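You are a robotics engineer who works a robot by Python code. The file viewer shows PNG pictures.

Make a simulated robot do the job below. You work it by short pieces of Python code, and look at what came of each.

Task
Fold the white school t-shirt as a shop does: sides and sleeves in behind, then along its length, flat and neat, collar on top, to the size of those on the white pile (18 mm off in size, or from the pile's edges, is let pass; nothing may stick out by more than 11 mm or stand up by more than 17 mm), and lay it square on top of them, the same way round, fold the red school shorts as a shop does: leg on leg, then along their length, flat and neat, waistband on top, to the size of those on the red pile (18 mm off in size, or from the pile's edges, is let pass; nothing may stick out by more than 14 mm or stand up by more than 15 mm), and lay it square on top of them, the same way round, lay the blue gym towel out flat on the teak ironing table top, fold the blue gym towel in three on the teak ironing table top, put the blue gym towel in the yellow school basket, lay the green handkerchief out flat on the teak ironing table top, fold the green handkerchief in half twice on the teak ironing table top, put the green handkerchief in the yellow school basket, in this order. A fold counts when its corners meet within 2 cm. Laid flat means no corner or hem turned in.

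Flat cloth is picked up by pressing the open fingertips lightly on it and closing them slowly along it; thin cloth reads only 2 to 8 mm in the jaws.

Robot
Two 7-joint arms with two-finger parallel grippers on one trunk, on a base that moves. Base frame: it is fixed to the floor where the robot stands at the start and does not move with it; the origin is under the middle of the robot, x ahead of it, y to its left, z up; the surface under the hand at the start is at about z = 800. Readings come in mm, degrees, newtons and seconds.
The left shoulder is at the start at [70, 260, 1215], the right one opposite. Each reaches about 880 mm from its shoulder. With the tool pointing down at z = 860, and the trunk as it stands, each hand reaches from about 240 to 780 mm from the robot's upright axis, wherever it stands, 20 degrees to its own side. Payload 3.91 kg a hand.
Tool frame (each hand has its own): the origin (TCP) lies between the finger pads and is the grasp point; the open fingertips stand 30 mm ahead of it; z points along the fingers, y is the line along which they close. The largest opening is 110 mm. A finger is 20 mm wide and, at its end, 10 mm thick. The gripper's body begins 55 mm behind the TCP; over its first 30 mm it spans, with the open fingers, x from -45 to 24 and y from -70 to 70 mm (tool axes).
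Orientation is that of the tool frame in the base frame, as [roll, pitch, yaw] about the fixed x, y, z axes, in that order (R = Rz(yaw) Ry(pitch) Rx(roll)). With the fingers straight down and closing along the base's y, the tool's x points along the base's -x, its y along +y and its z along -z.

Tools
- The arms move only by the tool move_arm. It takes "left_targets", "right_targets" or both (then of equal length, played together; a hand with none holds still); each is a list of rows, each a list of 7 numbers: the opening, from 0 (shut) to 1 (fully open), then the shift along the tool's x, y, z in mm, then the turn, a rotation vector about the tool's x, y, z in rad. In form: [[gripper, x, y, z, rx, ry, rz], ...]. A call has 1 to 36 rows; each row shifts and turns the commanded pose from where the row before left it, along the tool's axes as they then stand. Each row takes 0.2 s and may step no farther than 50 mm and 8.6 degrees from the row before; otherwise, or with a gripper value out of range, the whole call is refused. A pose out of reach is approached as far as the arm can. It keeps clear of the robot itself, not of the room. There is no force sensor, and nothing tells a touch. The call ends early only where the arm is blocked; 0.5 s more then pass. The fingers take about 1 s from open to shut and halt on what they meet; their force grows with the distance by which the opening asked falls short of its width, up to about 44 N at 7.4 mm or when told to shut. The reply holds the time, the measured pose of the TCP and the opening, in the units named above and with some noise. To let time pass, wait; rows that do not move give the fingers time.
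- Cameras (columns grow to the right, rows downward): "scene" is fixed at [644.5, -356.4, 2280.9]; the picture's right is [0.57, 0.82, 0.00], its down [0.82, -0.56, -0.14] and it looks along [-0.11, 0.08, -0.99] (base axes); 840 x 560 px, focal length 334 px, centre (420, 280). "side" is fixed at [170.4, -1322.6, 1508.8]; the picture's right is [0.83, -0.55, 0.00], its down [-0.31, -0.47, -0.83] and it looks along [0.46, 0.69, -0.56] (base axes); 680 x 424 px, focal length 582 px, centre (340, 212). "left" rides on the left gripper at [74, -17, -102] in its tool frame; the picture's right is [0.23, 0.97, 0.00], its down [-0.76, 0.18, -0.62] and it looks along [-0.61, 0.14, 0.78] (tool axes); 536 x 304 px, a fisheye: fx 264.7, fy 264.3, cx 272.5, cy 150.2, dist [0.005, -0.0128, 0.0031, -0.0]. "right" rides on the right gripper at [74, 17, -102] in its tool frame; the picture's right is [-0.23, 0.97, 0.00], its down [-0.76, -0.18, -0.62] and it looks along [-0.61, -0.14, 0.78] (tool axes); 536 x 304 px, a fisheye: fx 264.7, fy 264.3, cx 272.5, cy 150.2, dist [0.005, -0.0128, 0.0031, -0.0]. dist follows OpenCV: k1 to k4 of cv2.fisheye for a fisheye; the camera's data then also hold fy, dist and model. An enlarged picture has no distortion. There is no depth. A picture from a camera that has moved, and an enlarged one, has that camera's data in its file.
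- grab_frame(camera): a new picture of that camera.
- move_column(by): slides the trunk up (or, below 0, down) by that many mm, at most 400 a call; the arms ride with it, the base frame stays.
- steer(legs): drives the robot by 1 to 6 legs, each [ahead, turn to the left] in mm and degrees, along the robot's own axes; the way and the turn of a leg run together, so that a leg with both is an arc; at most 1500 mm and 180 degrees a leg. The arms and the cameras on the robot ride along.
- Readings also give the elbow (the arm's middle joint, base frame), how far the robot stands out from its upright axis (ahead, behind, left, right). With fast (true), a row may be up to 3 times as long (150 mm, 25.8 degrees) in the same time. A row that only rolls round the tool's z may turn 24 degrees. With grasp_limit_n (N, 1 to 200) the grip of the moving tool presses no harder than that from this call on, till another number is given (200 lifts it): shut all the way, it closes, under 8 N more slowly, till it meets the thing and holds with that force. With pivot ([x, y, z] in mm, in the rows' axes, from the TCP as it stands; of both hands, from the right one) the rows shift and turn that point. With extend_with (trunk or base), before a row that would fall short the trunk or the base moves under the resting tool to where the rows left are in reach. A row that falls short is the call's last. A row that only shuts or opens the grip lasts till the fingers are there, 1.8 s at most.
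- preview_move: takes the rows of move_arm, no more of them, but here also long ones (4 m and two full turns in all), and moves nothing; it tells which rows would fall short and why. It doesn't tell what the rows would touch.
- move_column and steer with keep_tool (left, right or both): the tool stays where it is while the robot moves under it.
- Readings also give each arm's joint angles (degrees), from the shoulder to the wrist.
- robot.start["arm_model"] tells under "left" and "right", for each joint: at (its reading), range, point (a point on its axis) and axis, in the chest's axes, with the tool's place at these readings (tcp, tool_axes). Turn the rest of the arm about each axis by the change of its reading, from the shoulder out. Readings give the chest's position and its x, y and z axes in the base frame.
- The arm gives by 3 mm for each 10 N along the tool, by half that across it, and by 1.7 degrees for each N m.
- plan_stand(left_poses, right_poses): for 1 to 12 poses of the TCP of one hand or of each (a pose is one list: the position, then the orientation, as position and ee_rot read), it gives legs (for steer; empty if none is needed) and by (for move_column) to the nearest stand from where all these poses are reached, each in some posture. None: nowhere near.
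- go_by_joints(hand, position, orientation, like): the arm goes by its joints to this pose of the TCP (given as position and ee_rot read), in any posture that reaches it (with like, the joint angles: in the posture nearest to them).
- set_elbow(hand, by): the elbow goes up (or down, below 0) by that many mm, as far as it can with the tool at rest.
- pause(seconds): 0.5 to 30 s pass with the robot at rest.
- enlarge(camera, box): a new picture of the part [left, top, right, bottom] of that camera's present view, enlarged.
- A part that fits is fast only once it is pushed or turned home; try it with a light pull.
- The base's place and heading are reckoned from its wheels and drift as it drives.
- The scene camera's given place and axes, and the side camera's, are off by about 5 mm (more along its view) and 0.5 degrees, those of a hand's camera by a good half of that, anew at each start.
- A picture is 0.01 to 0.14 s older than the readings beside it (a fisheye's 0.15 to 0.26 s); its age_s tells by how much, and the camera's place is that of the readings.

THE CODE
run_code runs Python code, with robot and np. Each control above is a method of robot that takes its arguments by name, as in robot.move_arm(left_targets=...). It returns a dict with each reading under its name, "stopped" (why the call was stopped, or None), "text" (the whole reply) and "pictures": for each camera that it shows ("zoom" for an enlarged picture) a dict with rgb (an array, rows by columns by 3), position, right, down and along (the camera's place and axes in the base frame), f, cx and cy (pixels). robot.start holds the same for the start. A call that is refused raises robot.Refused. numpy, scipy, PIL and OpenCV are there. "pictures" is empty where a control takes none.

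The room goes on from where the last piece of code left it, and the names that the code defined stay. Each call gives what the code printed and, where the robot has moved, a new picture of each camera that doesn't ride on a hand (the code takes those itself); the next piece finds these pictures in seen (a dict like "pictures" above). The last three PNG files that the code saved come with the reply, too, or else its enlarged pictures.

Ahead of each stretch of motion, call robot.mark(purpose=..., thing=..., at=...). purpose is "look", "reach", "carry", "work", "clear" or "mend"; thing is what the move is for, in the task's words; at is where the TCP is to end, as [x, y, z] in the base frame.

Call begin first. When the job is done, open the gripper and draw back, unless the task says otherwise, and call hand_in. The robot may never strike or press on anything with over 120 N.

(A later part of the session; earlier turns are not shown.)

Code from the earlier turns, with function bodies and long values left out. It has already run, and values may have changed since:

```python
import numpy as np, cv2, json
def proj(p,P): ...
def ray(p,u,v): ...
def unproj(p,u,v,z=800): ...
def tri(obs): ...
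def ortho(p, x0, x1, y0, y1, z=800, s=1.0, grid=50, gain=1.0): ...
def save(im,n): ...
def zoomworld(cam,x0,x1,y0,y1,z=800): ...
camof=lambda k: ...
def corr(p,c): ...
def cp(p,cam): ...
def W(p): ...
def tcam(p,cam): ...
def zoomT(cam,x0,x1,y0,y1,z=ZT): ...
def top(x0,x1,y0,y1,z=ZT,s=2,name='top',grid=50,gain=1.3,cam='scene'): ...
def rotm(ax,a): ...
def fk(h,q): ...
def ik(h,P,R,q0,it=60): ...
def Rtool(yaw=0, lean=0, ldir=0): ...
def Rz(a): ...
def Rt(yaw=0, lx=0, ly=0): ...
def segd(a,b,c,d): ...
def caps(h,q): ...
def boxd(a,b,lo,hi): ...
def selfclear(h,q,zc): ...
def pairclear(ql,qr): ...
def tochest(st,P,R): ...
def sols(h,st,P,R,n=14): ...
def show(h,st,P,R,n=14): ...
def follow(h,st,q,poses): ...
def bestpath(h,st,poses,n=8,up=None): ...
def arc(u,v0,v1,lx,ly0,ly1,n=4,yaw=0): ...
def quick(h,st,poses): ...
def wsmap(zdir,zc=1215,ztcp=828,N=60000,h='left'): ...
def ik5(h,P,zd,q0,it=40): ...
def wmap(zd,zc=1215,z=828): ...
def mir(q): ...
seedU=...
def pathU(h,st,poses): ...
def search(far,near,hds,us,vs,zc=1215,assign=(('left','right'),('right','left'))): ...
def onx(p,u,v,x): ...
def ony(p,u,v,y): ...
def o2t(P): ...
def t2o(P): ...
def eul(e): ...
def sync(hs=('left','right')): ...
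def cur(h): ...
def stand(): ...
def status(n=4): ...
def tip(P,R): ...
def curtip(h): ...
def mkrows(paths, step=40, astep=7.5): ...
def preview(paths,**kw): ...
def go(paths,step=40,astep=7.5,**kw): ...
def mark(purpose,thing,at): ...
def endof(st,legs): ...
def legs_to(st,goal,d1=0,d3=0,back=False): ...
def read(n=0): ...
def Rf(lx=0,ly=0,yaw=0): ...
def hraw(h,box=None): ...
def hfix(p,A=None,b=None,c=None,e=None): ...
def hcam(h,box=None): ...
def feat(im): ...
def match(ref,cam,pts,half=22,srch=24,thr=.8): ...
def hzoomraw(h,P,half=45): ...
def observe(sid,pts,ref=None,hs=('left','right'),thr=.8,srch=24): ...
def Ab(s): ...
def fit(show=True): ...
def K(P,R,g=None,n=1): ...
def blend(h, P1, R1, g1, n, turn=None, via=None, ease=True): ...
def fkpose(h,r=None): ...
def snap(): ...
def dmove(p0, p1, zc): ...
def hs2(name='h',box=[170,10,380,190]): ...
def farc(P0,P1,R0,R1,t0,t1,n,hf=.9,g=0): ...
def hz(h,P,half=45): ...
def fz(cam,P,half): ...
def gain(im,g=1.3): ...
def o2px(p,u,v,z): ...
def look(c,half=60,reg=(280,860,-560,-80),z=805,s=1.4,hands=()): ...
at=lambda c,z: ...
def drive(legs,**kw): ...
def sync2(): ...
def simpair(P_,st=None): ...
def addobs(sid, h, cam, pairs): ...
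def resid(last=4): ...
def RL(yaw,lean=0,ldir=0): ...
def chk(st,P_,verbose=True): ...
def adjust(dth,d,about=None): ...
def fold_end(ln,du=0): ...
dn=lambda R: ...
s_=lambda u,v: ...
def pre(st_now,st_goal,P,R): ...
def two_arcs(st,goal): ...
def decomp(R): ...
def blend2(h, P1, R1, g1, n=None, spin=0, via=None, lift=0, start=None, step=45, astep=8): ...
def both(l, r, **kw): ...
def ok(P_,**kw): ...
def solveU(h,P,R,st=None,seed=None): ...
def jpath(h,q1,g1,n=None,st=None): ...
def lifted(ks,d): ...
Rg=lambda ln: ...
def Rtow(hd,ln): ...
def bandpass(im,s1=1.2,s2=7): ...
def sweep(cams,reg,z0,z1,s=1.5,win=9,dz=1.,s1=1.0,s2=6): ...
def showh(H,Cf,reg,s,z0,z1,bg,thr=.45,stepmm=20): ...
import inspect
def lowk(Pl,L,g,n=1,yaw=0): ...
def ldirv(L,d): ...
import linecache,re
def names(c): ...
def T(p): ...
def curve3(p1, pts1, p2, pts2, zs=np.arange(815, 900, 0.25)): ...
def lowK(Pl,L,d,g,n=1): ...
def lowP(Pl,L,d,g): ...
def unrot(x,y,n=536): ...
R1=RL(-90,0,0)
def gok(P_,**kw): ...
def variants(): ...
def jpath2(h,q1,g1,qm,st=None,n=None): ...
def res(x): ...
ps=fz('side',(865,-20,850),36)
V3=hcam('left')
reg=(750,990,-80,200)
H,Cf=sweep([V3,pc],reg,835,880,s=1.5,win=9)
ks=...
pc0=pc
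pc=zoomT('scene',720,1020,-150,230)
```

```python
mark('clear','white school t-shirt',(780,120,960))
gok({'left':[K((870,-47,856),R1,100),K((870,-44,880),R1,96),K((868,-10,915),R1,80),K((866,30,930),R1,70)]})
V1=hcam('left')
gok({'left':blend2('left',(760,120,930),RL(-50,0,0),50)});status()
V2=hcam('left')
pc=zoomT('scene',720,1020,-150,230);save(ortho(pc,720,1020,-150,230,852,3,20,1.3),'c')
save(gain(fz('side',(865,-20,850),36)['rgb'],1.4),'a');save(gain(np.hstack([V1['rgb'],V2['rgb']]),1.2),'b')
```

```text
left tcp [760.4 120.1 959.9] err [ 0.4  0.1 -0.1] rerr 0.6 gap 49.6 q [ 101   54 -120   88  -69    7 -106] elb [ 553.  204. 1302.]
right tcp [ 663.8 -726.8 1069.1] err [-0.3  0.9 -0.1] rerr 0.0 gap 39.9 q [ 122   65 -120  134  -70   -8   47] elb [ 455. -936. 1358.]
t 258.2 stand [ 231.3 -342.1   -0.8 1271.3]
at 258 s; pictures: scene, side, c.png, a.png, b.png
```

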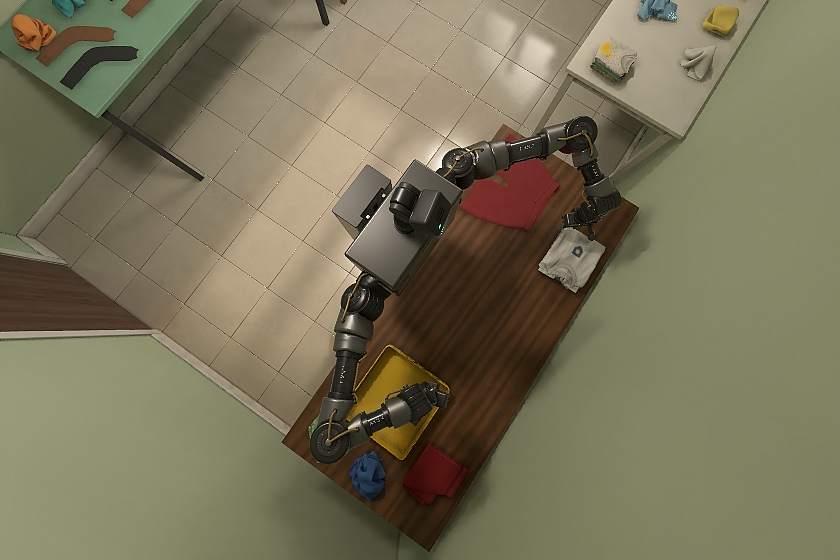

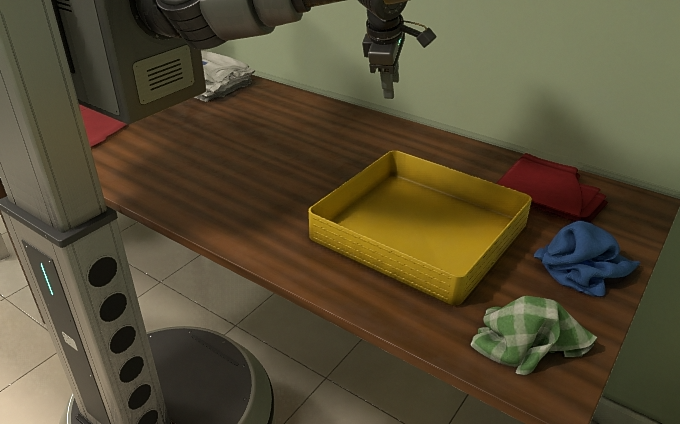

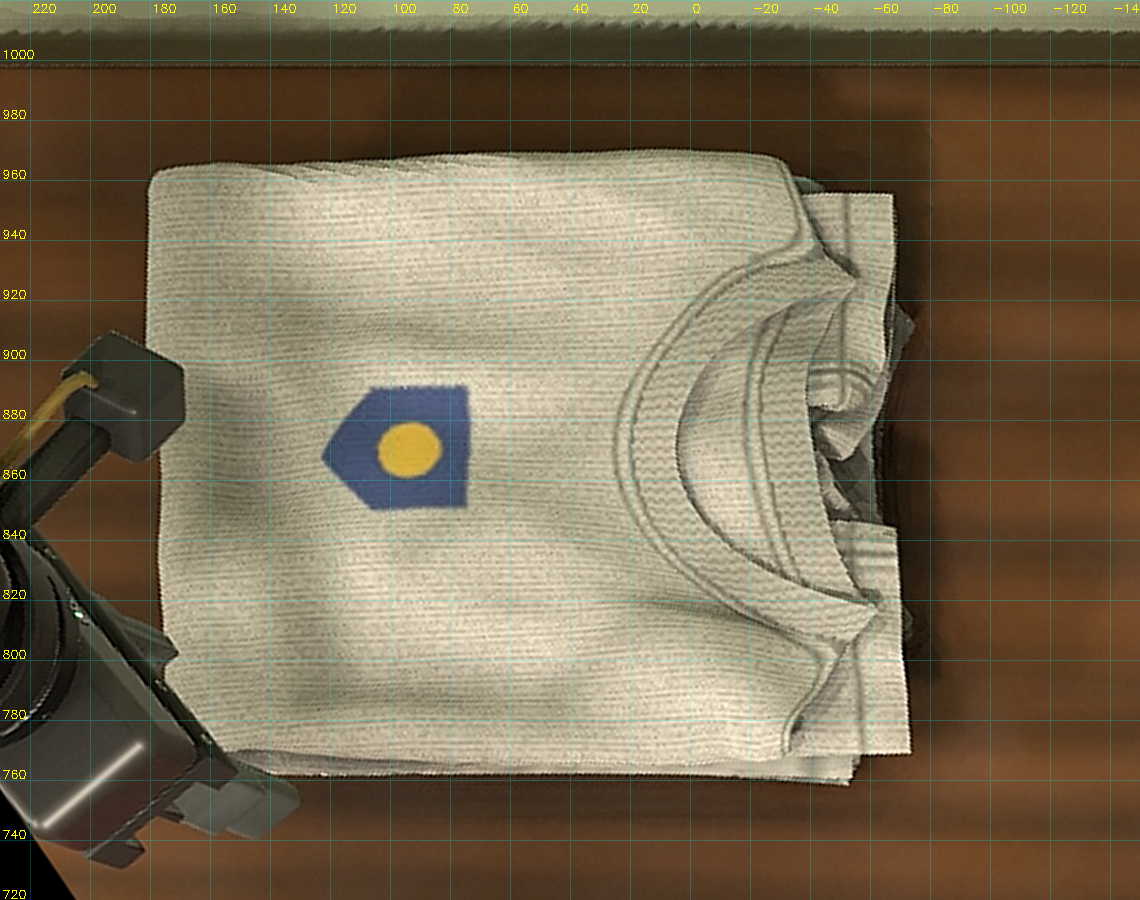

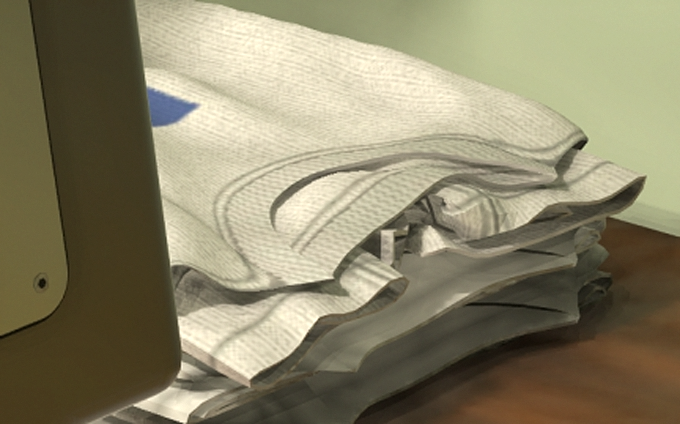

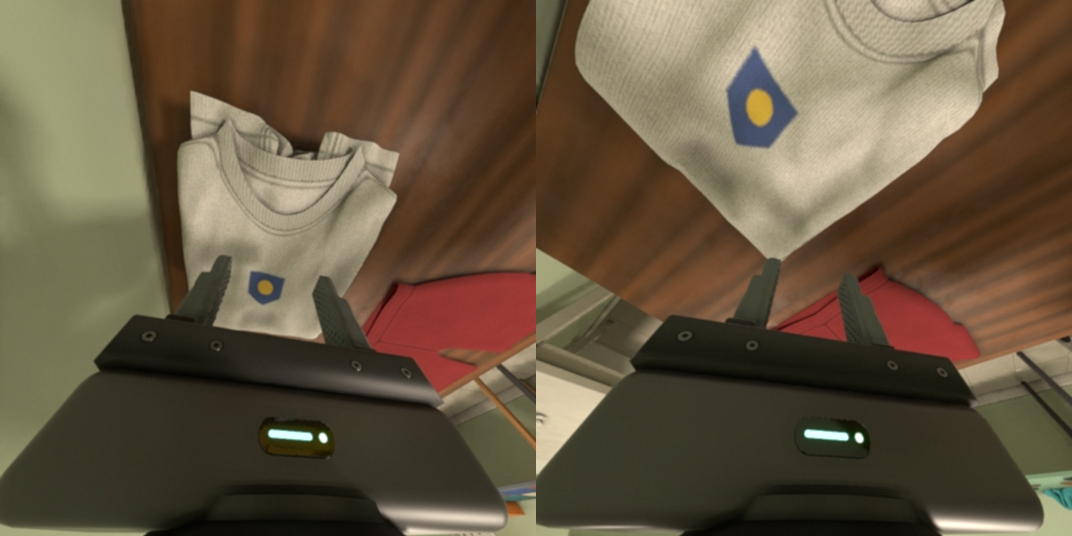

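```python
reg=(750,985,-80,195)
Z1=hz('left',(865,110,858),90);Z2=hz('left',(865,10,858),90)
H,Cf=sweep([V1,V2,pc],reg,838,882,s=1.5,win=10)
a=showh(H,Cf,reg,1.5,838,882,ortho(pc,*reg,858,1.5,0,1.2),thr=.2)
H2,Cf2=sweep([V1,V2],reg,838,882,s=1.5,win=10)
save(np.hstack([a,showh(H2,Cf2,reg,1.5,838,882,ortho(V1,*reg,858,1.5,0,1.2),thr=.35)]),'c')
save(np.hstack([ortho(q,*reg,860,2,20,1.2) for q in(V1,V2,pc)]),'b')
```

```text
at 258 s; pictures: c.png, b.png
```

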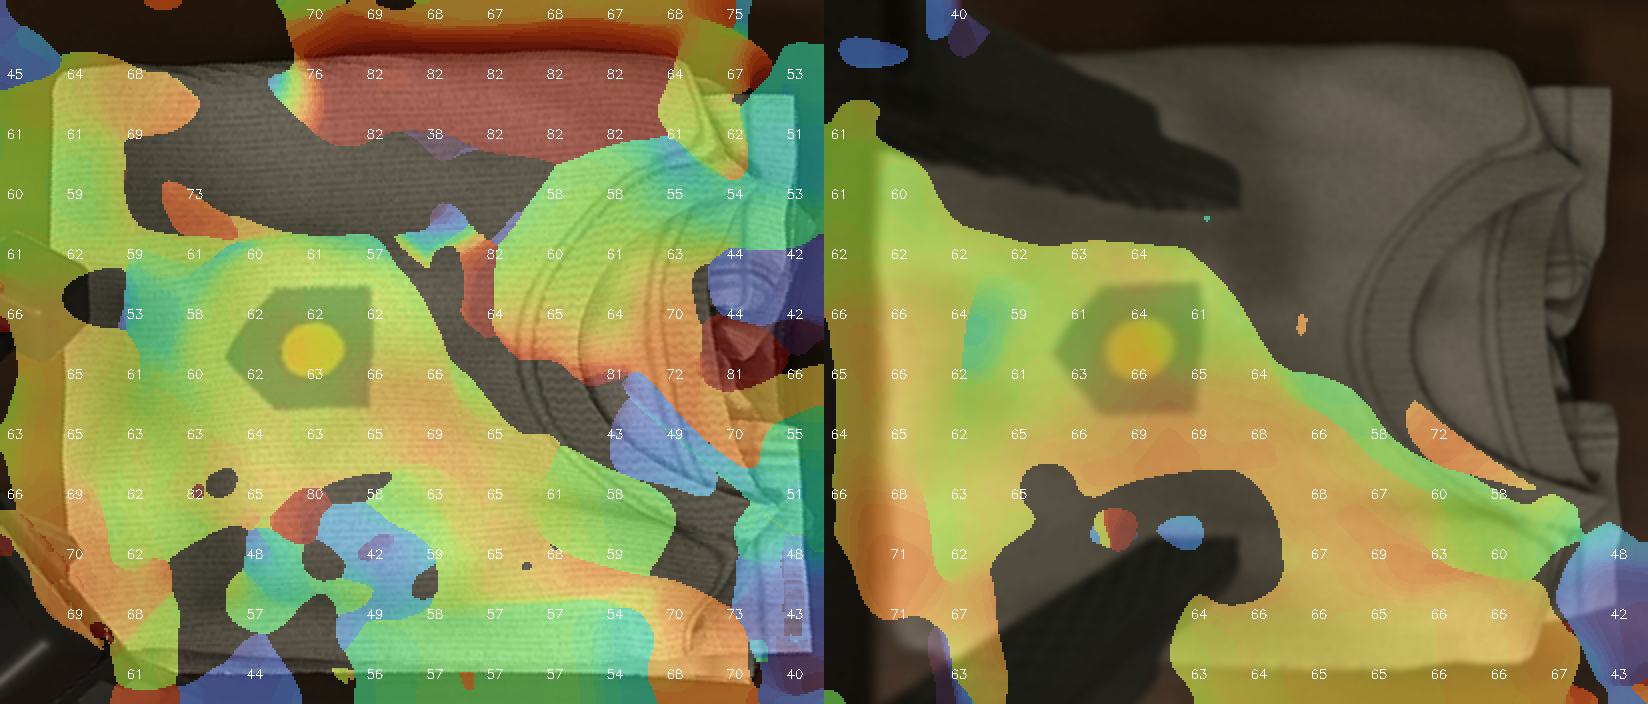

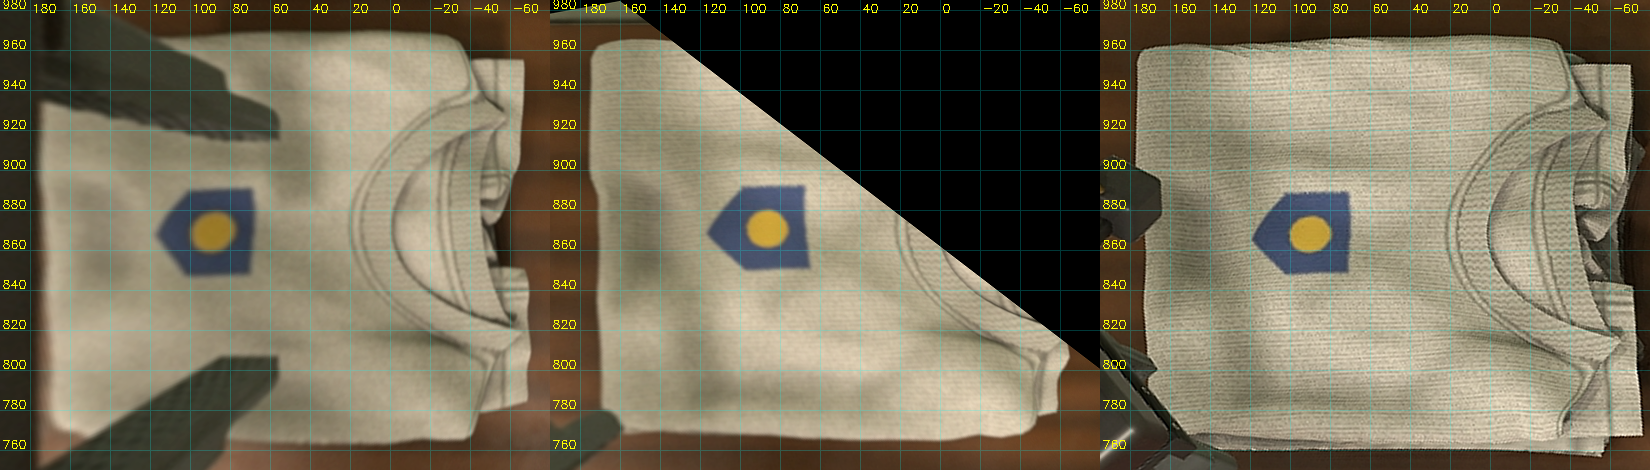

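```python
p1=zoomT('scene',290,700,-50,460);save(ortho(p1,290,700,-50,460,802,2.2,50,1.6),'a')
p2=zoomT('scene',750,1010,-1180,-900);save(ortho(p2,750,1010,-1180,-900,818,3.5,20,1.9),'b')
save(gain(fz('side',(880,-1040,815),65)['rgb'],2.0),'c')
```

```text
at 258 s; pictures: a.png, b.png, c.png
```

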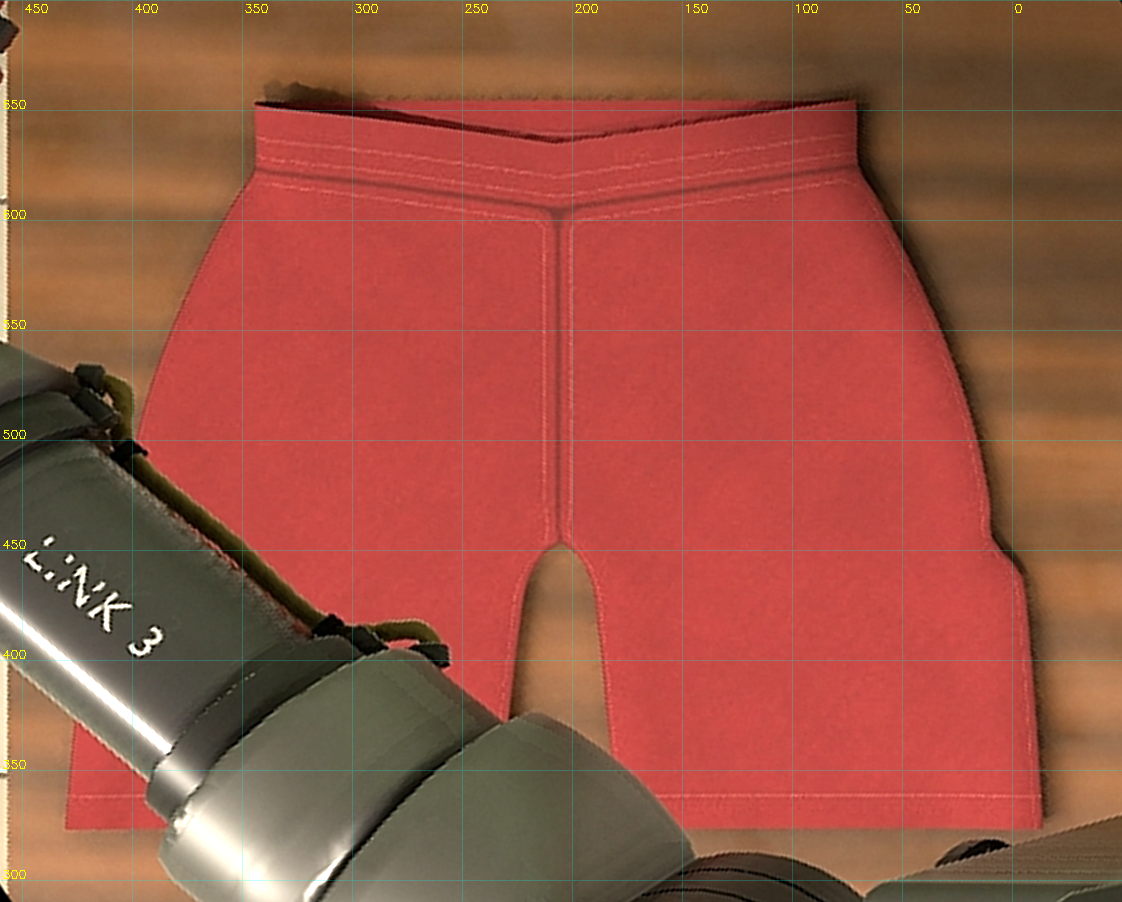

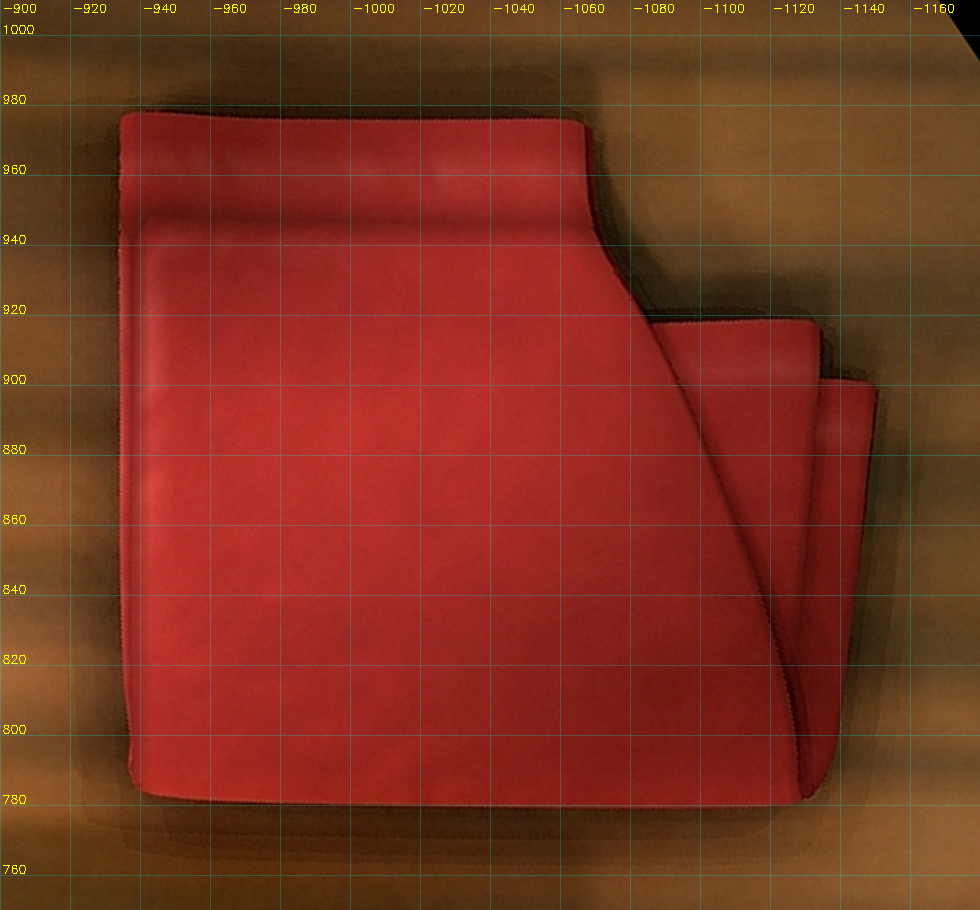

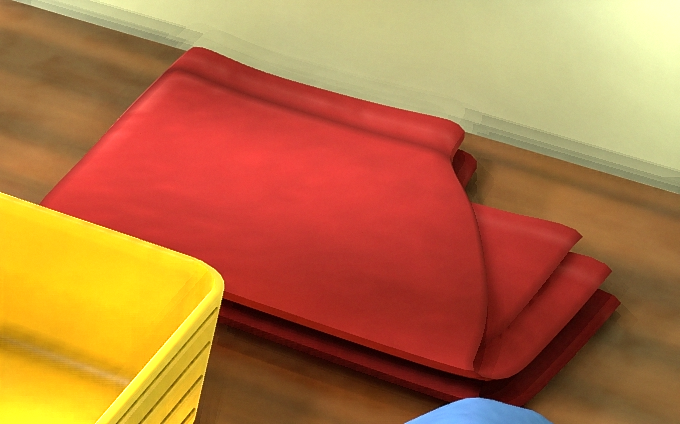

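```python
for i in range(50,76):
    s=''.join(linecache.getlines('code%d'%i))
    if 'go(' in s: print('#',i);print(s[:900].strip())
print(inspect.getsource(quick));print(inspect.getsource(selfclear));print(np.degrees(seedU).round())
```

```text
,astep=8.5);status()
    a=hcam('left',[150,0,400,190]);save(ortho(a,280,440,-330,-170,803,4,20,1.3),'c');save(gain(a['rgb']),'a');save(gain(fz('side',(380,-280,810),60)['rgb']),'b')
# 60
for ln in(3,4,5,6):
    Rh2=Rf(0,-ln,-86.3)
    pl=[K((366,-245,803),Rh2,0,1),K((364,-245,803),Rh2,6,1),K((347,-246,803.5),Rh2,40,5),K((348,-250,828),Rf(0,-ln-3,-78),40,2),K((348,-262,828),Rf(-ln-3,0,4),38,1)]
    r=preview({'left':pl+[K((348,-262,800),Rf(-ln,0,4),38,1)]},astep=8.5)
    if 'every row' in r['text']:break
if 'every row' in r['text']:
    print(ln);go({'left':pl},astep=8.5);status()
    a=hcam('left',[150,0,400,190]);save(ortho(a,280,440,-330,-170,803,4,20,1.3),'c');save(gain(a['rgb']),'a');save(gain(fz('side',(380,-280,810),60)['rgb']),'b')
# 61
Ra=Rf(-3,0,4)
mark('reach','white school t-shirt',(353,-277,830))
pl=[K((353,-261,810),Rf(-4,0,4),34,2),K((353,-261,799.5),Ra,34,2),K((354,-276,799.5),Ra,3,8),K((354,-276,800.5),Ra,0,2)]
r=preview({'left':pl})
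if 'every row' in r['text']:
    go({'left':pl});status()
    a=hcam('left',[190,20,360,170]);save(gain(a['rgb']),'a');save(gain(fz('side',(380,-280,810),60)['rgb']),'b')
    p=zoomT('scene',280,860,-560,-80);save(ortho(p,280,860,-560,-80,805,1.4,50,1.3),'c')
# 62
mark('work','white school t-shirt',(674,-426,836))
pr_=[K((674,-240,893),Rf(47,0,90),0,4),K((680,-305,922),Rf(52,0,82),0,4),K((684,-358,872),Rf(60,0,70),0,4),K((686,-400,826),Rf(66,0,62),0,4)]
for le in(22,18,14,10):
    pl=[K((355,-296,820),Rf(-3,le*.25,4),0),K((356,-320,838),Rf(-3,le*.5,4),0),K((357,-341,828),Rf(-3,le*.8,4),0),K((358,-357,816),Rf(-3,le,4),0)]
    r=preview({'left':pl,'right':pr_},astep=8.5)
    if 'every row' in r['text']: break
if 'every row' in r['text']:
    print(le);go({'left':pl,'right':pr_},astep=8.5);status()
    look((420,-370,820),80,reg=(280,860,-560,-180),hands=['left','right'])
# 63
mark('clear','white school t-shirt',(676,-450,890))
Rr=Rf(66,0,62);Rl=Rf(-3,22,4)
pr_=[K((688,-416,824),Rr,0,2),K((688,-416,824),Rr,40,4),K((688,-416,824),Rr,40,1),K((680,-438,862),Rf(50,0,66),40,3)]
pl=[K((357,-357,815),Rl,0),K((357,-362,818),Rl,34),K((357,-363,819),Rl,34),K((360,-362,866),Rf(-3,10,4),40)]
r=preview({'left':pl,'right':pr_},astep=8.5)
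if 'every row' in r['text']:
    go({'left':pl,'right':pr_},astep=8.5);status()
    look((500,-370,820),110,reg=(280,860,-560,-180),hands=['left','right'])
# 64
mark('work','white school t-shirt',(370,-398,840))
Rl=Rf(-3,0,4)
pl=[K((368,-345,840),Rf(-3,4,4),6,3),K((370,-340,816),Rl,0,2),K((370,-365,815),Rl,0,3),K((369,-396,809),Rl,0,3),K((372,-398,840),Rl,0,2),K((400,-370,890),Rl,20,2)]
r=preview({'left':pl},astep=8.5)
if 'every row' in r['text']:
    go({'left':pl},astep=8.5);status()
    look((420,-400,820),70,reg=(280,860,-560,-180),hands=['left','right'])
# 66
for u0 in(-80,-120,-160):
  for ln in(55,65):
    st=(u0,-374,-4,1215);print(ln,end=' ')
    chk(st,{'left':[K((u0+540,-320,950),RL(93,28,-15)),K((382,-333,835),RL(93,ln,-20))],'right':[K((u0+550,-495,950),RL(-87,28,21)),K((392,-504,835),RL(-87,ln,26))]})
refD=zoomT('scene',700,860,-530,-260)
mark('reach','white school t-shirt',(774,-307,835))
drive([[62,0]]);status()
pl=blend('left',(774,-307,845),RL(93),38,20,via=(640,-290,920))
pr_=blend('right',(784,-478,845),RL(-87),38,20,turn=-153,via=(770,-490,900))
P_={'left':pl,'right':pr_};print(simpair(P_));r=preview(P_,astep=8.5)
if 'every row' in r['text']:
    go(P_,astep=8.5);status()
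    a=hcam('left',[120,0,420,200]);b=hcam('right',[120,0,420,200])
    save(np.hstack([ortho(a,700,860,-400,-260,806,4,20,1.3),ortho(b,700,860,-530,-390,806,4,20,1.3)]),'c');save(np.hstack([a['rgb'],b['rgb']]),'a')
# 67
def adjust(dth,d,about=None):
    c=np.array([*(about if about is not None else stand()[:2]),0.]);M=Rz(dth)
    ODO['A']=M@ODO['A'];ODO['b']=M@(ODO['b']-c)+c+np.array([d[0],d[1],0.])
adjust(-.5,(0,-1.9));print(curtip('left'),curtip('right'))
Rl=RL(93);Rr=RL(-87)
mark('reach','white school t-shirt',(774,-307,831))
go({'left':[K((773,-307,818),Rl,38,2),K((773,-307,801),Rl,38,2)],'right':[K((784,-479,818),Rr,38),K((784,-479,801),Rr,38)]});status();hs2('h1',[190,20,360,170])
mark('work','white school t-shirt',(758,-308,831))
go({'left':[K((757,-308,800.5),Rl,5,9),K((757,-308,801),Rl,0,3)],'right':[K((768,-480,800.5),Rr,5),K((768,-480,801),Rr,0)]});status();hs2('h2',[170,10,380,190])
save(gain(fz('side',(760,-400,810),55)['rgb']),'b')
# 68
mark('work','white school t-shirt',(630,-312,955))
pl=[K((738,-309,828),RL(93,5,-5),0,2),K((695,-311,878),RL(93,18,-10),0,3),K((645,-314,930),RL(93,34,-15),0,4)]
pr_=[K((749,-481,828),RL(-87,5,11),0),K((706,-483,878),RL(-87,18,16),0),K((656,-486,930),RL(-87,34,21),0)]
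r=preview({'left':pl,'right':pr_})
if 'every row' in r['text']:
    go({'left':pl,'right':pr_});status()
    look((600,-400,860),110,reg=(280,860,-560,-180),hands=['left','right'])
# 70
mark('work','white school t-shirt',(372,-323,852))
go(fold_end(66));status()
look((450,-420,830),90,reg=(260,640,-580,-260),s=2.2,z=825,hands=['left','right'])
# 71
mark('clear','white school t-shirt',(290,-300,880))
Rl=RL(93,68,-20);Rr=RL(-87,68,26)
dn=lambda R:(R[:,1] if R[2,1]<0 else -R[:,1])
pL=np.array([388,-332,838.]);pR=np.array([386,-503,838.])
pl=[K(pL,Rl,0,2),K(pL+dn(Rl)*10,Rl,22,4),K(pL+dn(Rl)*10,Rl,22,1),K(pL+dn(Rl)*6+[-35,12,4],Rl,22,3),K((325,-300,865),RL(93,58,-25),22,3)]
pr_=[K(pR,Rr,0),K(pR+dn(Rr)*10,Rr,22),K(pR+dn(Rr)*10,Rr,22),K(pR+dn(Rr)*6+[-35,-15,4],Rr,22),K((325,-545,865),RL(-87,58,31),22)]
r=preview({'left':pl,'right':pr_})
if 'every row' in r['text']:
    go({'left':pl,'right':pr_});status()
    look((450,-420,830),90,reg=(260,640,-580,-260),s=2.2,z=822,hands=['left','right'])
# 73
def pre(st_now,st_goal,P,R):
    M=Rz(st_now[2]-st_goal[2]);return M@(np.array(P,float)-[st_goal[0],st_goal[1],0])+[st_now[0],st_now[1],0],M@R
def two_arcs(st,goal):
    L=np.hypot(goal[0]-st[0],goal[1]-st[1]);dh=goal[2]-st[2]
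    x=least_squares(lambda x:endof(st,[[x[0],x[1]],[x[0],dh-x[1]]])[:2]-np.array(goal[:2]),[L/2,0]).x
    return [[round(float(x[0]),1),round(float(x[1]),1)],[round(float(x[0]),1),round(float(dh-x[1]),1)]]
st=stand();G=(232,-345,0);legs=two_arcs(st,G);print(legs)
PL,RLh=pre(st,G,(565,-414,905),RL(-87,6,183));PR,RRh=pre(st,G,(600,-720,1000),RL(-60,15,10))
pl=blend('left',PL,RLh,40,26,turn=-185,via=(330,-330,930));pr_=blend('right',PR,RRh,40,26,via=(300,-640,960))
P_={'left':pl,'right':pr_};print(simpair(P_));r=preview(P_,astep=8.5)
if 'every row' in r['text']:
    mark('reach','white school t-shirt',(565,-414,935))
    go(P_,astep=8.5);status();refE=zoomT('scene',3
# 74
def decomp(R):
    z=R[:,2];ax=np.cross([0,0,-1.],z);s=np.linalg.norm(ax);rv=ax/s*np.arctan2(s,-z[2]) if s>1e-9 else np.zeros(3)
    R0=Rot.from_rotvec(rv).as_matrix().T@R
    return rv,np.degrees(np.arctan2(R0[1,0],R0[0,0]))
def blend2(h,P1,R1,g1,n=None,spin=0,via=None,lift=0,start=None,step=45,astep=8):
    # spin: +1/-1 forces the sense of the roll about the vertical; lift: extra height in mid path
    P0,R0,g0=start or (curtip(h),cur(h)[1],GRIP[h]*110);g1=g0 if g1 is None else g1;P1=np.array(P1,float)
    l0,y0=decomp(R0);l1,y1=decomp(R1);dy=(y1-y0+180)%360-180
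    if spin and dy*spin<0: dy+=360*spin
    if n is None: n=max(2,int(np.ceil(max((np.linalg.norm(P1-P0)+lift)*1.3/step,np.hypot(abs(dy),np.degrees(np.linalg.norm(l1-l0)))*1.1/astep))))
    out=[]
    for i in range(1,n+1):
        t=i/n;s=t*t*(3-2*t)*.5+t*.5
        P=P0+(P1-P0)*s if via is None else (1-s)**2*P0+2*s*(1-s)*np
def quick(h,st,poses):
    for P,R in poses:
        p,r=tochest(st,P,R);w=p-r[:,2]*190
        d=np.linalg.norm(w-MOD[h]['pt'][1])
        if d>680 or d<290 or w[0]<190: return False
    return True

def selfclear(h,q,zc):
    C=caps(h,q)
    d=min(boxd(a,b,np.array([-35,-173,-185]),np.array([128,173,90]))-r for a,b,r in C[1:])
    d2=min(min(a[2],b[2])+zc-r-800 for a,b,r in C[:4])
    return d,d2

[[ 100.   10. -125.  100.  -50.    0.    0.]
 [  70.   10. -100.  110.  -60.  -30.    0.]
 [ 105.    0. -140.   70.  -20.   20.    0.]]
at 258 s; pictures: none, as the robot has not moved
```

```python
import time
def foldposes(L,ldir=90,uf=635,un=350):
    far=[K((uf,317,800),RL(0,0,0))[:2],K((uf,206,878),RL(0,L*.5,ldir))[:2],K((uf,121,814),RL(0,L,ldir))[:2]]
    near=[K((un,398,800),RL(0,0,0))[:2],K((un,290,880),RL(0,L*.2,ldir))[:2],K((un,200,940),RL(0,L*.5,ldir))[:2],K((un,110,875),RL(0,L*.8,ldir))[:2],K((un,40,814),RL(0,L,ldir))[:2]]
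    far=[far[0],K((uf,255,845),RL(0,L*.2,ldir))[:2],far[1],K((uf,160,845),RL(0,L*.8,ldir))[:2],far[2]]
    return far,near
def standok(st):
    if np.hypot(st[0]-315,st[1]-404)<375 or np.hypot(st[0]-322,st[1]+1227)<375: return False
    M=Rz(st[2]);return max((M@[x,y,0])[0]+st[0] for x in(-52,-200) for y in(-113,113))<200
def search2(far,near,hds,us,vs,zc=1215,assign=(('left','right'),('right','left')),tmax=100):
  t0=time.time();out=[]
  for hf,hn in assign:
   for hd in hds:
    row=[]
    for u0 in us:
      for v0 in vs:
        st=(u0,v0,hd,zc)
        if time.time()-t0>tmax: print('time');return out
        if not(standok(st) and quick(hf,st,far) and quick(hn,st,near)):continue
        A=pathU(hf,st,far);B=pathU(hn,st,near) if A else []
        pc=max([min((pairclear(a,b) if hf=='left' else pairclear(b,a)) for a,b in zip(Qa,Qb)) for Qa in A for Qb in B],default=None)
        if pc is not None: row.append((u0,v0,round(pc)));out.append((hf,st,pc))
    if row: print(hf,hd,row)
  return out
t0=time.time();far,near=foldposes(35)
o=search2(far,near,(-45,-30,-15,0,15,30,45),(-80,-20,40,100,160),range(-250,501,75),1215);print(time.time()-t0)
```

```text
0.4663383960723877
at 258 s; pictures: none, as the robot has not moved
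```

```python
for L in(0,20,35):
  far,near=foldposes(L)
  for hf,hn in(('left','right'),('right','left')):
    res_=[(hd,u0,v0) for hd in range(-60,61,15) for u0 in range(-160,201,40) for v0 in range(-350,601,50) if standok((u0,v0,hd,1215)) and quick(hf,(u0,v0,hd,1215),far) and quick(hn,(u0,v0,hd,1215),near)]
    print(L,hf,len(res_),res_[:60])
```

```text
0 left 34 [(-60, -80, 400), (-45, -80, 350), (-45, -80, 400), (-30, -80, 250), (-30, -80, 300), (-30, -40, 200), (-30, -40, 250), (-30, 0, 200), (-15, -40, 150), (-15, -40, 200), (-15, -40, 250), (-15, 0, 150), (-15, 0, 200), (-15, 40, 100), (0, -40, 100), (0, 0, 100), (0, 0, 150), (0, 40, 100), (0, 80, 50), (0, 80, 100), (0, 120, 50), (0, 160, 50), (15, 40, 50), (15, 40, 100), (15, 80, 0), (15, 80, 50), (15, 120, 0), (15, 120, 50), (15, 160, 0), (30, 80, -50), (30, 80, 0), (30, 120, -50), (30, 120, 0), (30, 160, -50)]
0 right 59 [(15, -40, 200), (15, -40, 250), (15, 0, 150), (15, 0, 200), (15, 40, 100), (15, 80, 100), (30, -80, 150), (30, -80, 200), (30, -40, 100), (30, -40, 150), (30, -40, 200), (30, 0, 50), (30, 0, 100), (30, 0, 150), (30, 0, 200), (30, 40, 0), (30, 40, 50), (30, 40, 100), (30, 80, 0), (30, 80, 50), (30, 80, 100), (30, 120, -50), (30, 120, 0), (30, 120, 50), (45, -80, 50), (45, -80, 100), (45, -40, 0), (45, -40, 50), (45, -40, 100), (45, -40, 150), (45, 0, -50), (45, 0, 0), (45, 0, 50), (45, 0, 100), (45, 40, -50), (45, 40, 0), (45, 40, 50), (45, 80, -100), (45, 80, -50), (45, 80, 0), (45, 120, -100), (45, 120, -50), (45, 120, 0), (60, -80, 50), (60, -40, -50), (60, -40, 0), (60, 0, -100), (60, 0, -50), (60, 0, 0), (60, 40, -150), (60, 40, -100), (60, 40, -50), (60, 80, -150), (60, 80, -100), (60, 80, -50), (60, 120, -200), (60, 120, -150), (60, 120, -100), (60, 120, -50)]
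20 left 16 [(-45, -80, 350), (-30, -40, 200), (-30, -40, 250), (-30, 0, 200), (-15, -40, 150), (-15, 0, 150), (-15, 0, 200), (-15, 40, 100), (0, 0, 100), (0, 40, 100), (0, 80, 50), (0, 80, 100), (0, 120, 50), (15, 80, 0), (15, 120, 0), (30, 80, -50)]
20 right 34 [(15, -40, 200), (15, 0, 150), (15, 0, 200), (15, 40, 100), (15, 80, 100), (30, -40, 100), (30, -40, 150), (30, 0, 50), (30, 0, 100), (30, 0, 150), (30, 40, 0), (30, 40, 50), (30, 40, 100), (30, 80, 0), (30, 80, 50), (30, 120, -50), (45, -80, 50), (45, -40, 0), (45, -40, 50), (45, 0, -50), (45, 0, 0), (45, 40, -50), (45, 40, 0), (45, 80, -100), (45, 80, -50), (45, 120, -100), (60, -40, -50), (60, 0, -100), (60, 40, -150), (60, 40, -100), (60, 80, -150), (60, 80, -100), (60, 120, -200), (60, 120, -150)]
35 left 9 [(-30, -40, 200), (-30, 0, 200), (-15, 0, 150), (-15, 40, 100), (0, 40, 100), (0, 80, 50), (0, 80, 100), (0, 120, 50), (15, 80, 0)]
35 right 16 [(15, 0, 150), (15, 40, 100), (15, 80, 100), (30, -40, 100), (30, 0, 50), (30, 0, 100), (30, 40, 0), (30, 40, 50), (30, 80, 0), (45, -40, 0), (45, 0, -50), (45, 40, -50), (45, 80, -100), (60, 40, -150), (60, 80, -150), (60, 120, -200)]
at 258 s; pictures: none, as the robot has not moved
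```

```python
t0=time.time()
for uf,un in((635,350),(630,385)):
 for zc in(1215,1280):
  for L in(15,30):
    far,near=foldposes(L,90,uf,un);print('--',uf,un,zc,L)
    o=search2(far,near,(-45,-30,-15,0,15,30,45),range(-80,161,40),range(-150,451,50),zc,tmax=25)
print(time.time()-t0)
```

```text
-- 635 350 1215 15
-- 635 350 1215 30
-- 635 350 1280 15
-- 635 350 1280 30
-- 630 385 1215 15
-- 630 385 1215 30
-- 630 385 1280 15
-- 630 385 1280 30
15.454114437103271
at 258 s; pictures: none, as the robot has not moved
```

```python
far,near=foldposes(15,90,630,385)
def perpose(h,st,ps): return ''.join('o' if pathU(h,st,[p]) else '-' for p in ps)
for st in[(-40,250,-30,1215),(0,200,-30,1215),(0,150,-15,1215),(40,100,0,1215),(-80,350,-45,1215),(-40,250,-30,1300),(0,150,-15,1300)]:
    print('L far',st,perpose('left',st,far),'R near',perpose('right',st,near))
for st in[(0,150,15,1215),(40,50,30,1215),(0,100,30,1215),(40,-50,45,1215),(0,50,45,1215),(40,50,30,1300),(0,50,45,1300)]:
    print('R far',st,perpose('right',st,far),'L near',perpose('left',st,near))
print([ (np.round(j['range'])) for j in robot.start['arm_model']['left']['joints']] if 'joints' in robot.start['arm_model']['left'] else robot.start['arm_model']['left'])
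```

```text
L far (-40, 250, -30, 1215) ooooo R near --ooo
L far (0, 200, -30, 1215) ooooo R near ---oo
L far (0, 150, -15, 1215) ooooo R near --ooo
L far (40, 100, 0, 1215) oooo- R near --ooo
L far (-80, 350, -45, 1215) oooo- R near ----o
L far (-40, 250, -30, 1300) oooo- R near --ooo
L far (0, 150, -15, 1300) oooo- R near --ooo
R far (0, 150, 15, 1215) -oooo L near ooo--
R far (40, 50, 30, 1215) ooooo L near ooo--
R far (0, 100, 30, 1215) ooooo L near ooo--
R far (40, -50, 45, 1215) ooooo L near ooo--
R far (0, 50, 45, 1215) ooooo L near oo---
R far (40, 50, 30, 1300) -oooo L near ooo--
R far (0, 50, 45, 1300) ooooo L near oo---
{'at': [117.79, 7.46, -74.26, 132.59, -83.65, 32.82, -139.06], 'range': [[-66.0, 170.0], [-23.0, 147.0], [-147.0, 147.0], [2.0, 144.0], [-84.0, 84.0], [-115.0, 115.0], [-172.0, 172.0]], 'point': [[69.8, 188.0, 0.1], [69.8, 260.3, 0.0], [169.4, 275.1, 52.5], [401.2, 279.9, 184.3], [280.4, 79.4, 179.5], [312.2, 51.9, 114.3], [312.3, 51.9, 59.3]], 'axis': [[0.0, -1.0, 0.0001], [-0.4663, 0.0001, 0.8846], [-0.8771, -0.13, -0.4623], [0.48, -0.2691, -0.835], [-0.635, 0.5501, -0.5423], [0.6546, 0.756, 0.0002], [-0.0005, 0.0001, 1.0]], 'slides': [False, False, False, False, False, False, False], 'tcp': [312.3, 51.9, -75.7], 'tool_axes': [[-1.0, -0.001, -0.0005], [-0.001, 1.0, -0.0001], [0.0005, -0.0001, -1.0]]}
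at 258 s; pictures: none, as the robot has not moved
```

```python
def fp(Lf,Ln,uf=632,un=360):
    # seven stations along the fold for the far and the near hand
    ts=[0,.2,.4,.5,.65,.82,1]
    def st_(u,v0,v1,hp,L,t):
        v=v0+(v1-v0)*t;z=800+(hp*(1-abs(2*t-1)**1.15) if t<=.5 else 14+(hp-14)*(1-abs(2*t-1)**1.15))
        return K((u,v,z),RL(0,L*min(1,t*1.25),90))[:2]
    return [st_(uf,300,121,74,Lf,t) for t in ts],[st_(un,380,40,140,Ln,t) for t in ts]
def feas(hf,hn,st,far,near):
    out=[]
    for f,n in zip(far,near):
        if not(quick(hf,st,[f]) and quick(hn,st,[n])): out.append(None);continue
        A=pathU(hf,st,[f]);B=pathU(hn,st,[n]) if A else []
        out.append(max([(pairclear(a[0],b[0]) if hf=='left' else pairclear(b[0],a[0])) for a in A for b in B],default=None))
    return out
sh=lambda o:''.join('-' if c is None else('x' if c<15 else 'o') for c in o)
t0=time.time()
for Lf,Ln in((55,40),):
  far,near=fp(Lf,Ln)
  for hf,hn in(('right','left'),('left','right')):
    for u0 in(0,50,100):
      for v0 in(-100,-25,50,125,200,275):
        row=[(hd,sh(feas(hf,hn,(u0,v0,hd,1215),far,near))) for hd in range(-50,61,10) if standok((u0,v0,hd,1215))]
        row=[r for r in row if 'o' in r[1]]
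        if any(r[1][0]=='o' for r in row) or any(r[1][-1]=='o' for r in row): print(hf,u0,v0,' '.join('%d:%s'%r for r in row))
print(time.time()-t0)
```

```text
right 0 -25 0:----oo- 10:--ooo-- 20:--oo--- 30:-ooo--- 40:-oo---- 50:oo-----
right 0 50 0:--ooo-- 10:--oo--- 20:-ooo--- 30:ooo---- 40:oo----- 50:oo-----
right 0 125 -10:---oo-- 0:--oo--- 10:-ooo--- 20:ooo---- 30:oo----- 40:oo----- 50:o------
right 0 200 -10:--oo--- 0:-ooo--- 10:ooo---- 20:oo----- 30:oo----- 40:o------
right 50 -100 0:-----oo 10:---ooo- 20:--ooo-- 30:-oooo-- 40:-ooo--- 50:oooo--- 60:oo-----
right 50 -25 -10:-----oo 0:----oo- 10:--ooo-- 20:-ooo--- 30:-ooo--- 40:ooo---- 50:oo----- 60:oo-----
right 50 50 -10:----oo- 0:--ooo-- 10:-ooo--- 20:-ooo--- 30:ooo---- 40:oo----- 50:oo----- 60:o------
right 50 125 -20:----ox- -10:--ooo-- 0:-ooo--- 10:-ooo--- 20:ooo---- 30:oo----- 40:oo----- 50:o------ 60:o------
right 100 -100 -10:------o 0:-----o- 10:----o-- 20:--ooo-- 30:-oooo-- 40:-ooo--- 50:oooo--- 60:ooo----
right 100 -25 -10:-----o- 0:----o-- 10:----o-- 20:-ooo--- 30:oooo--- 40:oooo--- 50:ooo---- 60:oo-----
right 100 50 -20:-----o- -10:----o-- 0:----o-- 10:--oo--- 20:oooo--- 30:ooo---- 40:oo----- 50:oo----- 60:oo-----
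left 100 -25 -50:------o -40:------o -10:----o-- 0:----o--
left 100 50 -50:-----oo -40:-----oo -30:----o-- -20:----o-- -10:---oo-- 0:--oo---
41.39278602600098
at 258 s; pictures: none, as the robot has not moved
```

```python
def fp2(Lf,Ln,uf=632,un=360):
    f,n=fp(Lf,Ln,uf,un)
    return [K((uf,317,800),RL(0,0,0))[:2]]+f[1:]+[K((uf,55,810),RL(0,Lf*.3,90))[:2]],[K((un,398,800),RL(0,0,0))[:2]]+n[1:]+[K((un,-25,810),RL(0,0,90))[:2]]
t0=time.time()
far,near=fp2(35,20)
for zc in(1215,1260):
 for u0 in(30,70,110):
  for v0 in(-130,-90,-50,-10):
        row=[(hd,sh(feas('right','left',(u0,v0,hd,zc),far,near))) for hd in range(-15,56,10) if standok((u0,v0,hd,zc))]
        row=[r for r in row if 'o' in r[1]]
        print(zc,u0,v0,' '.join('%d:%s'%r for r in row))
print(time.time()-t0)
```

```text
1215 30 -130 5:------o- 15:----oooo 25:--oooooo 35:--oooo-o 45:-oooo--- 55:-ooo----
1215 30 -90 5:-----ooo 15:---ooooo 25:--oooo-o 35:-oooo--- 45:-oooo--- 55:oooo----
1215 30 -50 -5:------o- 5:----oooo 15:--oooooo 25:--oooo-o 35:-oooo--- 45:oooo---- 55:ooo-----
1215 30 -10 -5:-----oo- 5:---ooooo 15:--oooo-o 25:-oooo--- 35:-oooo--- 45:oooo---- 55:oo------
1215 70 -130 5:-----oo- 15:----oooo 25:--oooooo 35:-ooooo-o 45:-oooo--- 55:ooooo---
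1215 70 -90 5:-----ooo 15:---ooooo 25:--oooo-o 35:-oooo--- 45:-oooo--- 55:oooo----
1215 70 -50 -5:-----oo- 5:-----ooo 15:--oooo-o 25:-ooooo-o 35:-oooo--- 45:oooo---- 55:oooo----
1215 70 -10 -5:-----ooo 5:----oooo 15:--oooo-o 25:-oooo--- 35:ooooo--- 45:oooo---- 55:ooo-----
1215 110 -130 5:------oo 15:-----ooo 25:--oooooo 35:-ooooo-o 45:-oooo--- 55:ooooo---
1215 110 -90 -5:------o- 5:-----ooo 15:-----ooo 25:--oooo-o 35:-oooo--- 45:ooooo--- 55:oooo----
1215 110 -50 -5:------oo 5:-----ooo 15:----oo-o 25:-oooo--- 35:ooooo--- 45:ooooo--- 55:oooo----
1215 110 -10 -15:------o- -5:-----ooo 5:-----o-o 15:----oo-o 25:-oooo--- 35:ooooo--- 45:oooo---- 55:ooo-----
1260 30 -130 15:----oooo 25:---ooooo 35:--oooo-o 45:-oooo--- 55:-ooo----
1260 30 -90 5:-----oo- 15:---ooooo 25:--oooo-o 35:-oooo--- 45:-oooo--- 55:oooo----
1260 30 -50 5:----oooo 15:--oooooo 25:--oooo-o 35:-oooo--- 45:-ooo---- 55:ooo-----
1260 30 -10 -5:-----oo- 5:----oooo 15:--oooo-o 25:-oooo--- 35:-ooo---- 45:oooo---- 55:oo------
1260 70 -130 5:-----oo- 15:----oooo 25:--oooooo 35:--oooo-o 45:-oooo--- 55:-oooo---
1260 70 -90 5:-----ooo 15:---ooooo 25:--oooo-o 35:-oooo--o 45:-oooo--- 55:oooo----
1260 70 -50 -5:------o- 5:----oooo 15:--oooo-o 25:-ooooo-o 35:-oooo--- 45:oooo---- 55:oooo----
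1260 70 -10 -5:-----ooo 5:----oooo 15:--oooo-o 25:-oooo--- 35:ooooo--- 45:oooo---- 55:ooo-----
1260 110 -130 5:-----ooo 15:-----ooo 25:--oooooo 35:-ooooo-o 45:-oooo--o 55:ooooo---
1260 110 -90 -5:------o- 5:-----ooo 15:----oooo 25:--oooo-o 35:-oooo--o 45:ooooo--- 55:oooo----
1260 110 -50 -5:-----ooo 5:-----ooo 15:----oo-o 25:-oooo--o 35:-oooo--- 45:oooo---- 55:oooo----
1260 110 -10 -15:------o- -5:-----ooo 5:----oo-o 15:----o--o 25:-oooo--- 35:oooo---- 45:oooo---- 55:ooo-----
40.951295614242554
at 258 s; pictures: none, as the robot has not moved
```

```python
G1=(70,-125,54,1215);G2=(70,-125,25,1215)
far,near=fp2(35,20,636,354)
chk(G1,{'right':far[:4],'left':near[:4]});chk(G2,{'right':far[3:],'left':near[3:]})
for hd in(54,45,35,25): chk((70,-125,hd,1215),{'right':far[3:4],'left':near[3:4]})
chk(G2,{'left':[K((452,190,800),RL(-90))[:2],K((452,190,1040),RL(-90,15,0))[:2]],'right':[K((452,25,800),RL(90))[:2],K((452,25,1040),RL(90,15,0))[:2]]})
chk(G2,{'left':[K((452,190,800),RL(90))[:2],K((452,190,1040),RL(90,15,0))[:2]],'right':[K((452,25,800),RL(-90))[:2],K((452,25,1040),RL(-90,15,0))[:2]]})
st=stand();print(st)
from scipy.optimize import least_squares
f=lambda x:endof(st,[[x[0],8],[x[1],G1[2]-st[2]-8],[120,0]])[:2]-np.array(G1[:2]);x=least_squares(f,[-300,200]).x;legs=[[round(float(x[0]),1),8.],[round(float(x[1]),1),round(float(G1[2]-st[2]-8),1)],[120.,0.]];print(legs,endof(st,legs[:1]),endof(st,legs[:2]),endof(st,legs))
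```

```text
[70, -125, 54, 1215] 127 {'right': (2, [[85, -2, -141, 28, -56, 40, 10], [93, 43, -109, 98, -52, -7, 17]]), 'left': (3, [[93, -1, -128, 68, -55, 16, -71], [115, -16, -116, 103, -64, 11, -28]])}
[70, -125, 25, 1215] 121 {'right': (3, [[93, -5, -118, 57, -44, 17, 7], [92, 9, -122, 79, -49, 7, 7]]), 'left': (3, [[118, 10, -125, 133, -63, 2, -1], [90, -15, -116, 115, -66, -10, 13]])}
[70, -125, 54, 1215] 127 {'right': (3, [[102, 39, -127, 99, -40, -3, 23], [102, 39, -127, 99, -40, -3, 23]]), 'left': (3, [[115, -16, -117, 103, -64, 11, -28], [115, -16, -117, 103, -64, 11, -28]])}
[70, -125, 45, 1215] 127 {'right': (3, [[99, 25, -123, 88, -41, 2, 20], [99, 25, -123, 88, -41, 2, 20]]), 'left': (3, [[116, -7, -119, 112, -63, 9, -20], [116, -7, -119, 112, -63, 9, -20]])}
[70, -125, 35, 1215] 127 {'right': (3, [[96, 11, -120, 74, -42, 9, 15], [96, 11, -120, 74, -42, 9, 15]]), 'left': (3, [[117, 2, -122, 123, -63, 6, -10], [117, 2, -122, 123, -63, 6, -10]])}
[70, -125, 25, 1215] 127 {'right': (3, [[93, -5, -118, 57, -44, 17, 7], [93, -5, -118, 57, -44, 17, 7]]), 'left': (3, [[118, 10, -125, 133, -63, 2, -1], [118, 10, -125, 133, -63, 2, -1]])}
[70, -125, 25, 1215] -51 {'left': (3, [[97, 11, -129, 102, -52, 0, -116], [127, 21, -118, 124, -56, 7, -103]]), 'right': (3, [[96, -4, -126, 106, -53, -3, -48], [130, -5, -109, 121, -64, 15, -32]])}
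[70, -125, 25, 1215] 49 {'left': (3, [[97, 11, -129, 102, -52, 0, 64], [127, 21, -118, 124, -56, 7, 77]]), 'right': (3, [[96, -4, -126, 106, -53, -3, 132], [130, -5, -109, 121, -64, 15, 148]])}
(np.float64(231.32222820492802), np.float64(-342.09322750196907), np.float64(-0.8148664461978636), np.float64(1271.3))
[[-481.2, 8.0], [296.5, 46.8], [120.0, 0.0]] [-248.74 -368.81    7.19] [  -0.53 -222.1    53.99] [  70.03 -125.04   53.99]
at 258 s; pictures: none, as the robot has not moved
```

```python
G1=(72,-115,52,1215);G2=(72,-115,23,1215)
print(sh(feas('right','left',G1,far,near)),sh(feas('right','left',G2,far,near)))
st=stand()
f=lambda x:endof(st,[[x[0],0],[70,G1[2]-st[2]],[x[1],0]])[:2]-np.array(G1[:2]);x=least_squares(f,[-300,200]).x
legs=[[round(float(x[0]),1),0.],[70.,round(float(G1[2]-st[2]),1)],[round(float(x[1]),1),0.]];print(legs)
refS=zoomT('scene',290,700,-50,460)
mark('reach','red school shorts',(500,300,950))
drive(legs);status()
```

```text
ooooo--- --oooooo
[[-370.8, 0.0], [70.0, 52.8], [244.5, 0.0]]
left tcp [ 48.1 587.4 960.4] err [ 0.1  0.7 -0.2] rerr 0.0 gap 49.6 q [ 101   53 -121   88  -68    8 -105] elb [-143.  476. 1308.]
right tcp [ 649.4  -18.9 1069.2] err [0.4 0.1 0.3] rerr 0.0 gap 39.9 q [ 122   65 -120  134  -70   -8   46] elb [ 686. -312. 1359.]
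t 265.0 stand [  77.8 -117.5   50.6 1275.2]
at 265 s; pictures: scene, side, 754_zoom.png
```

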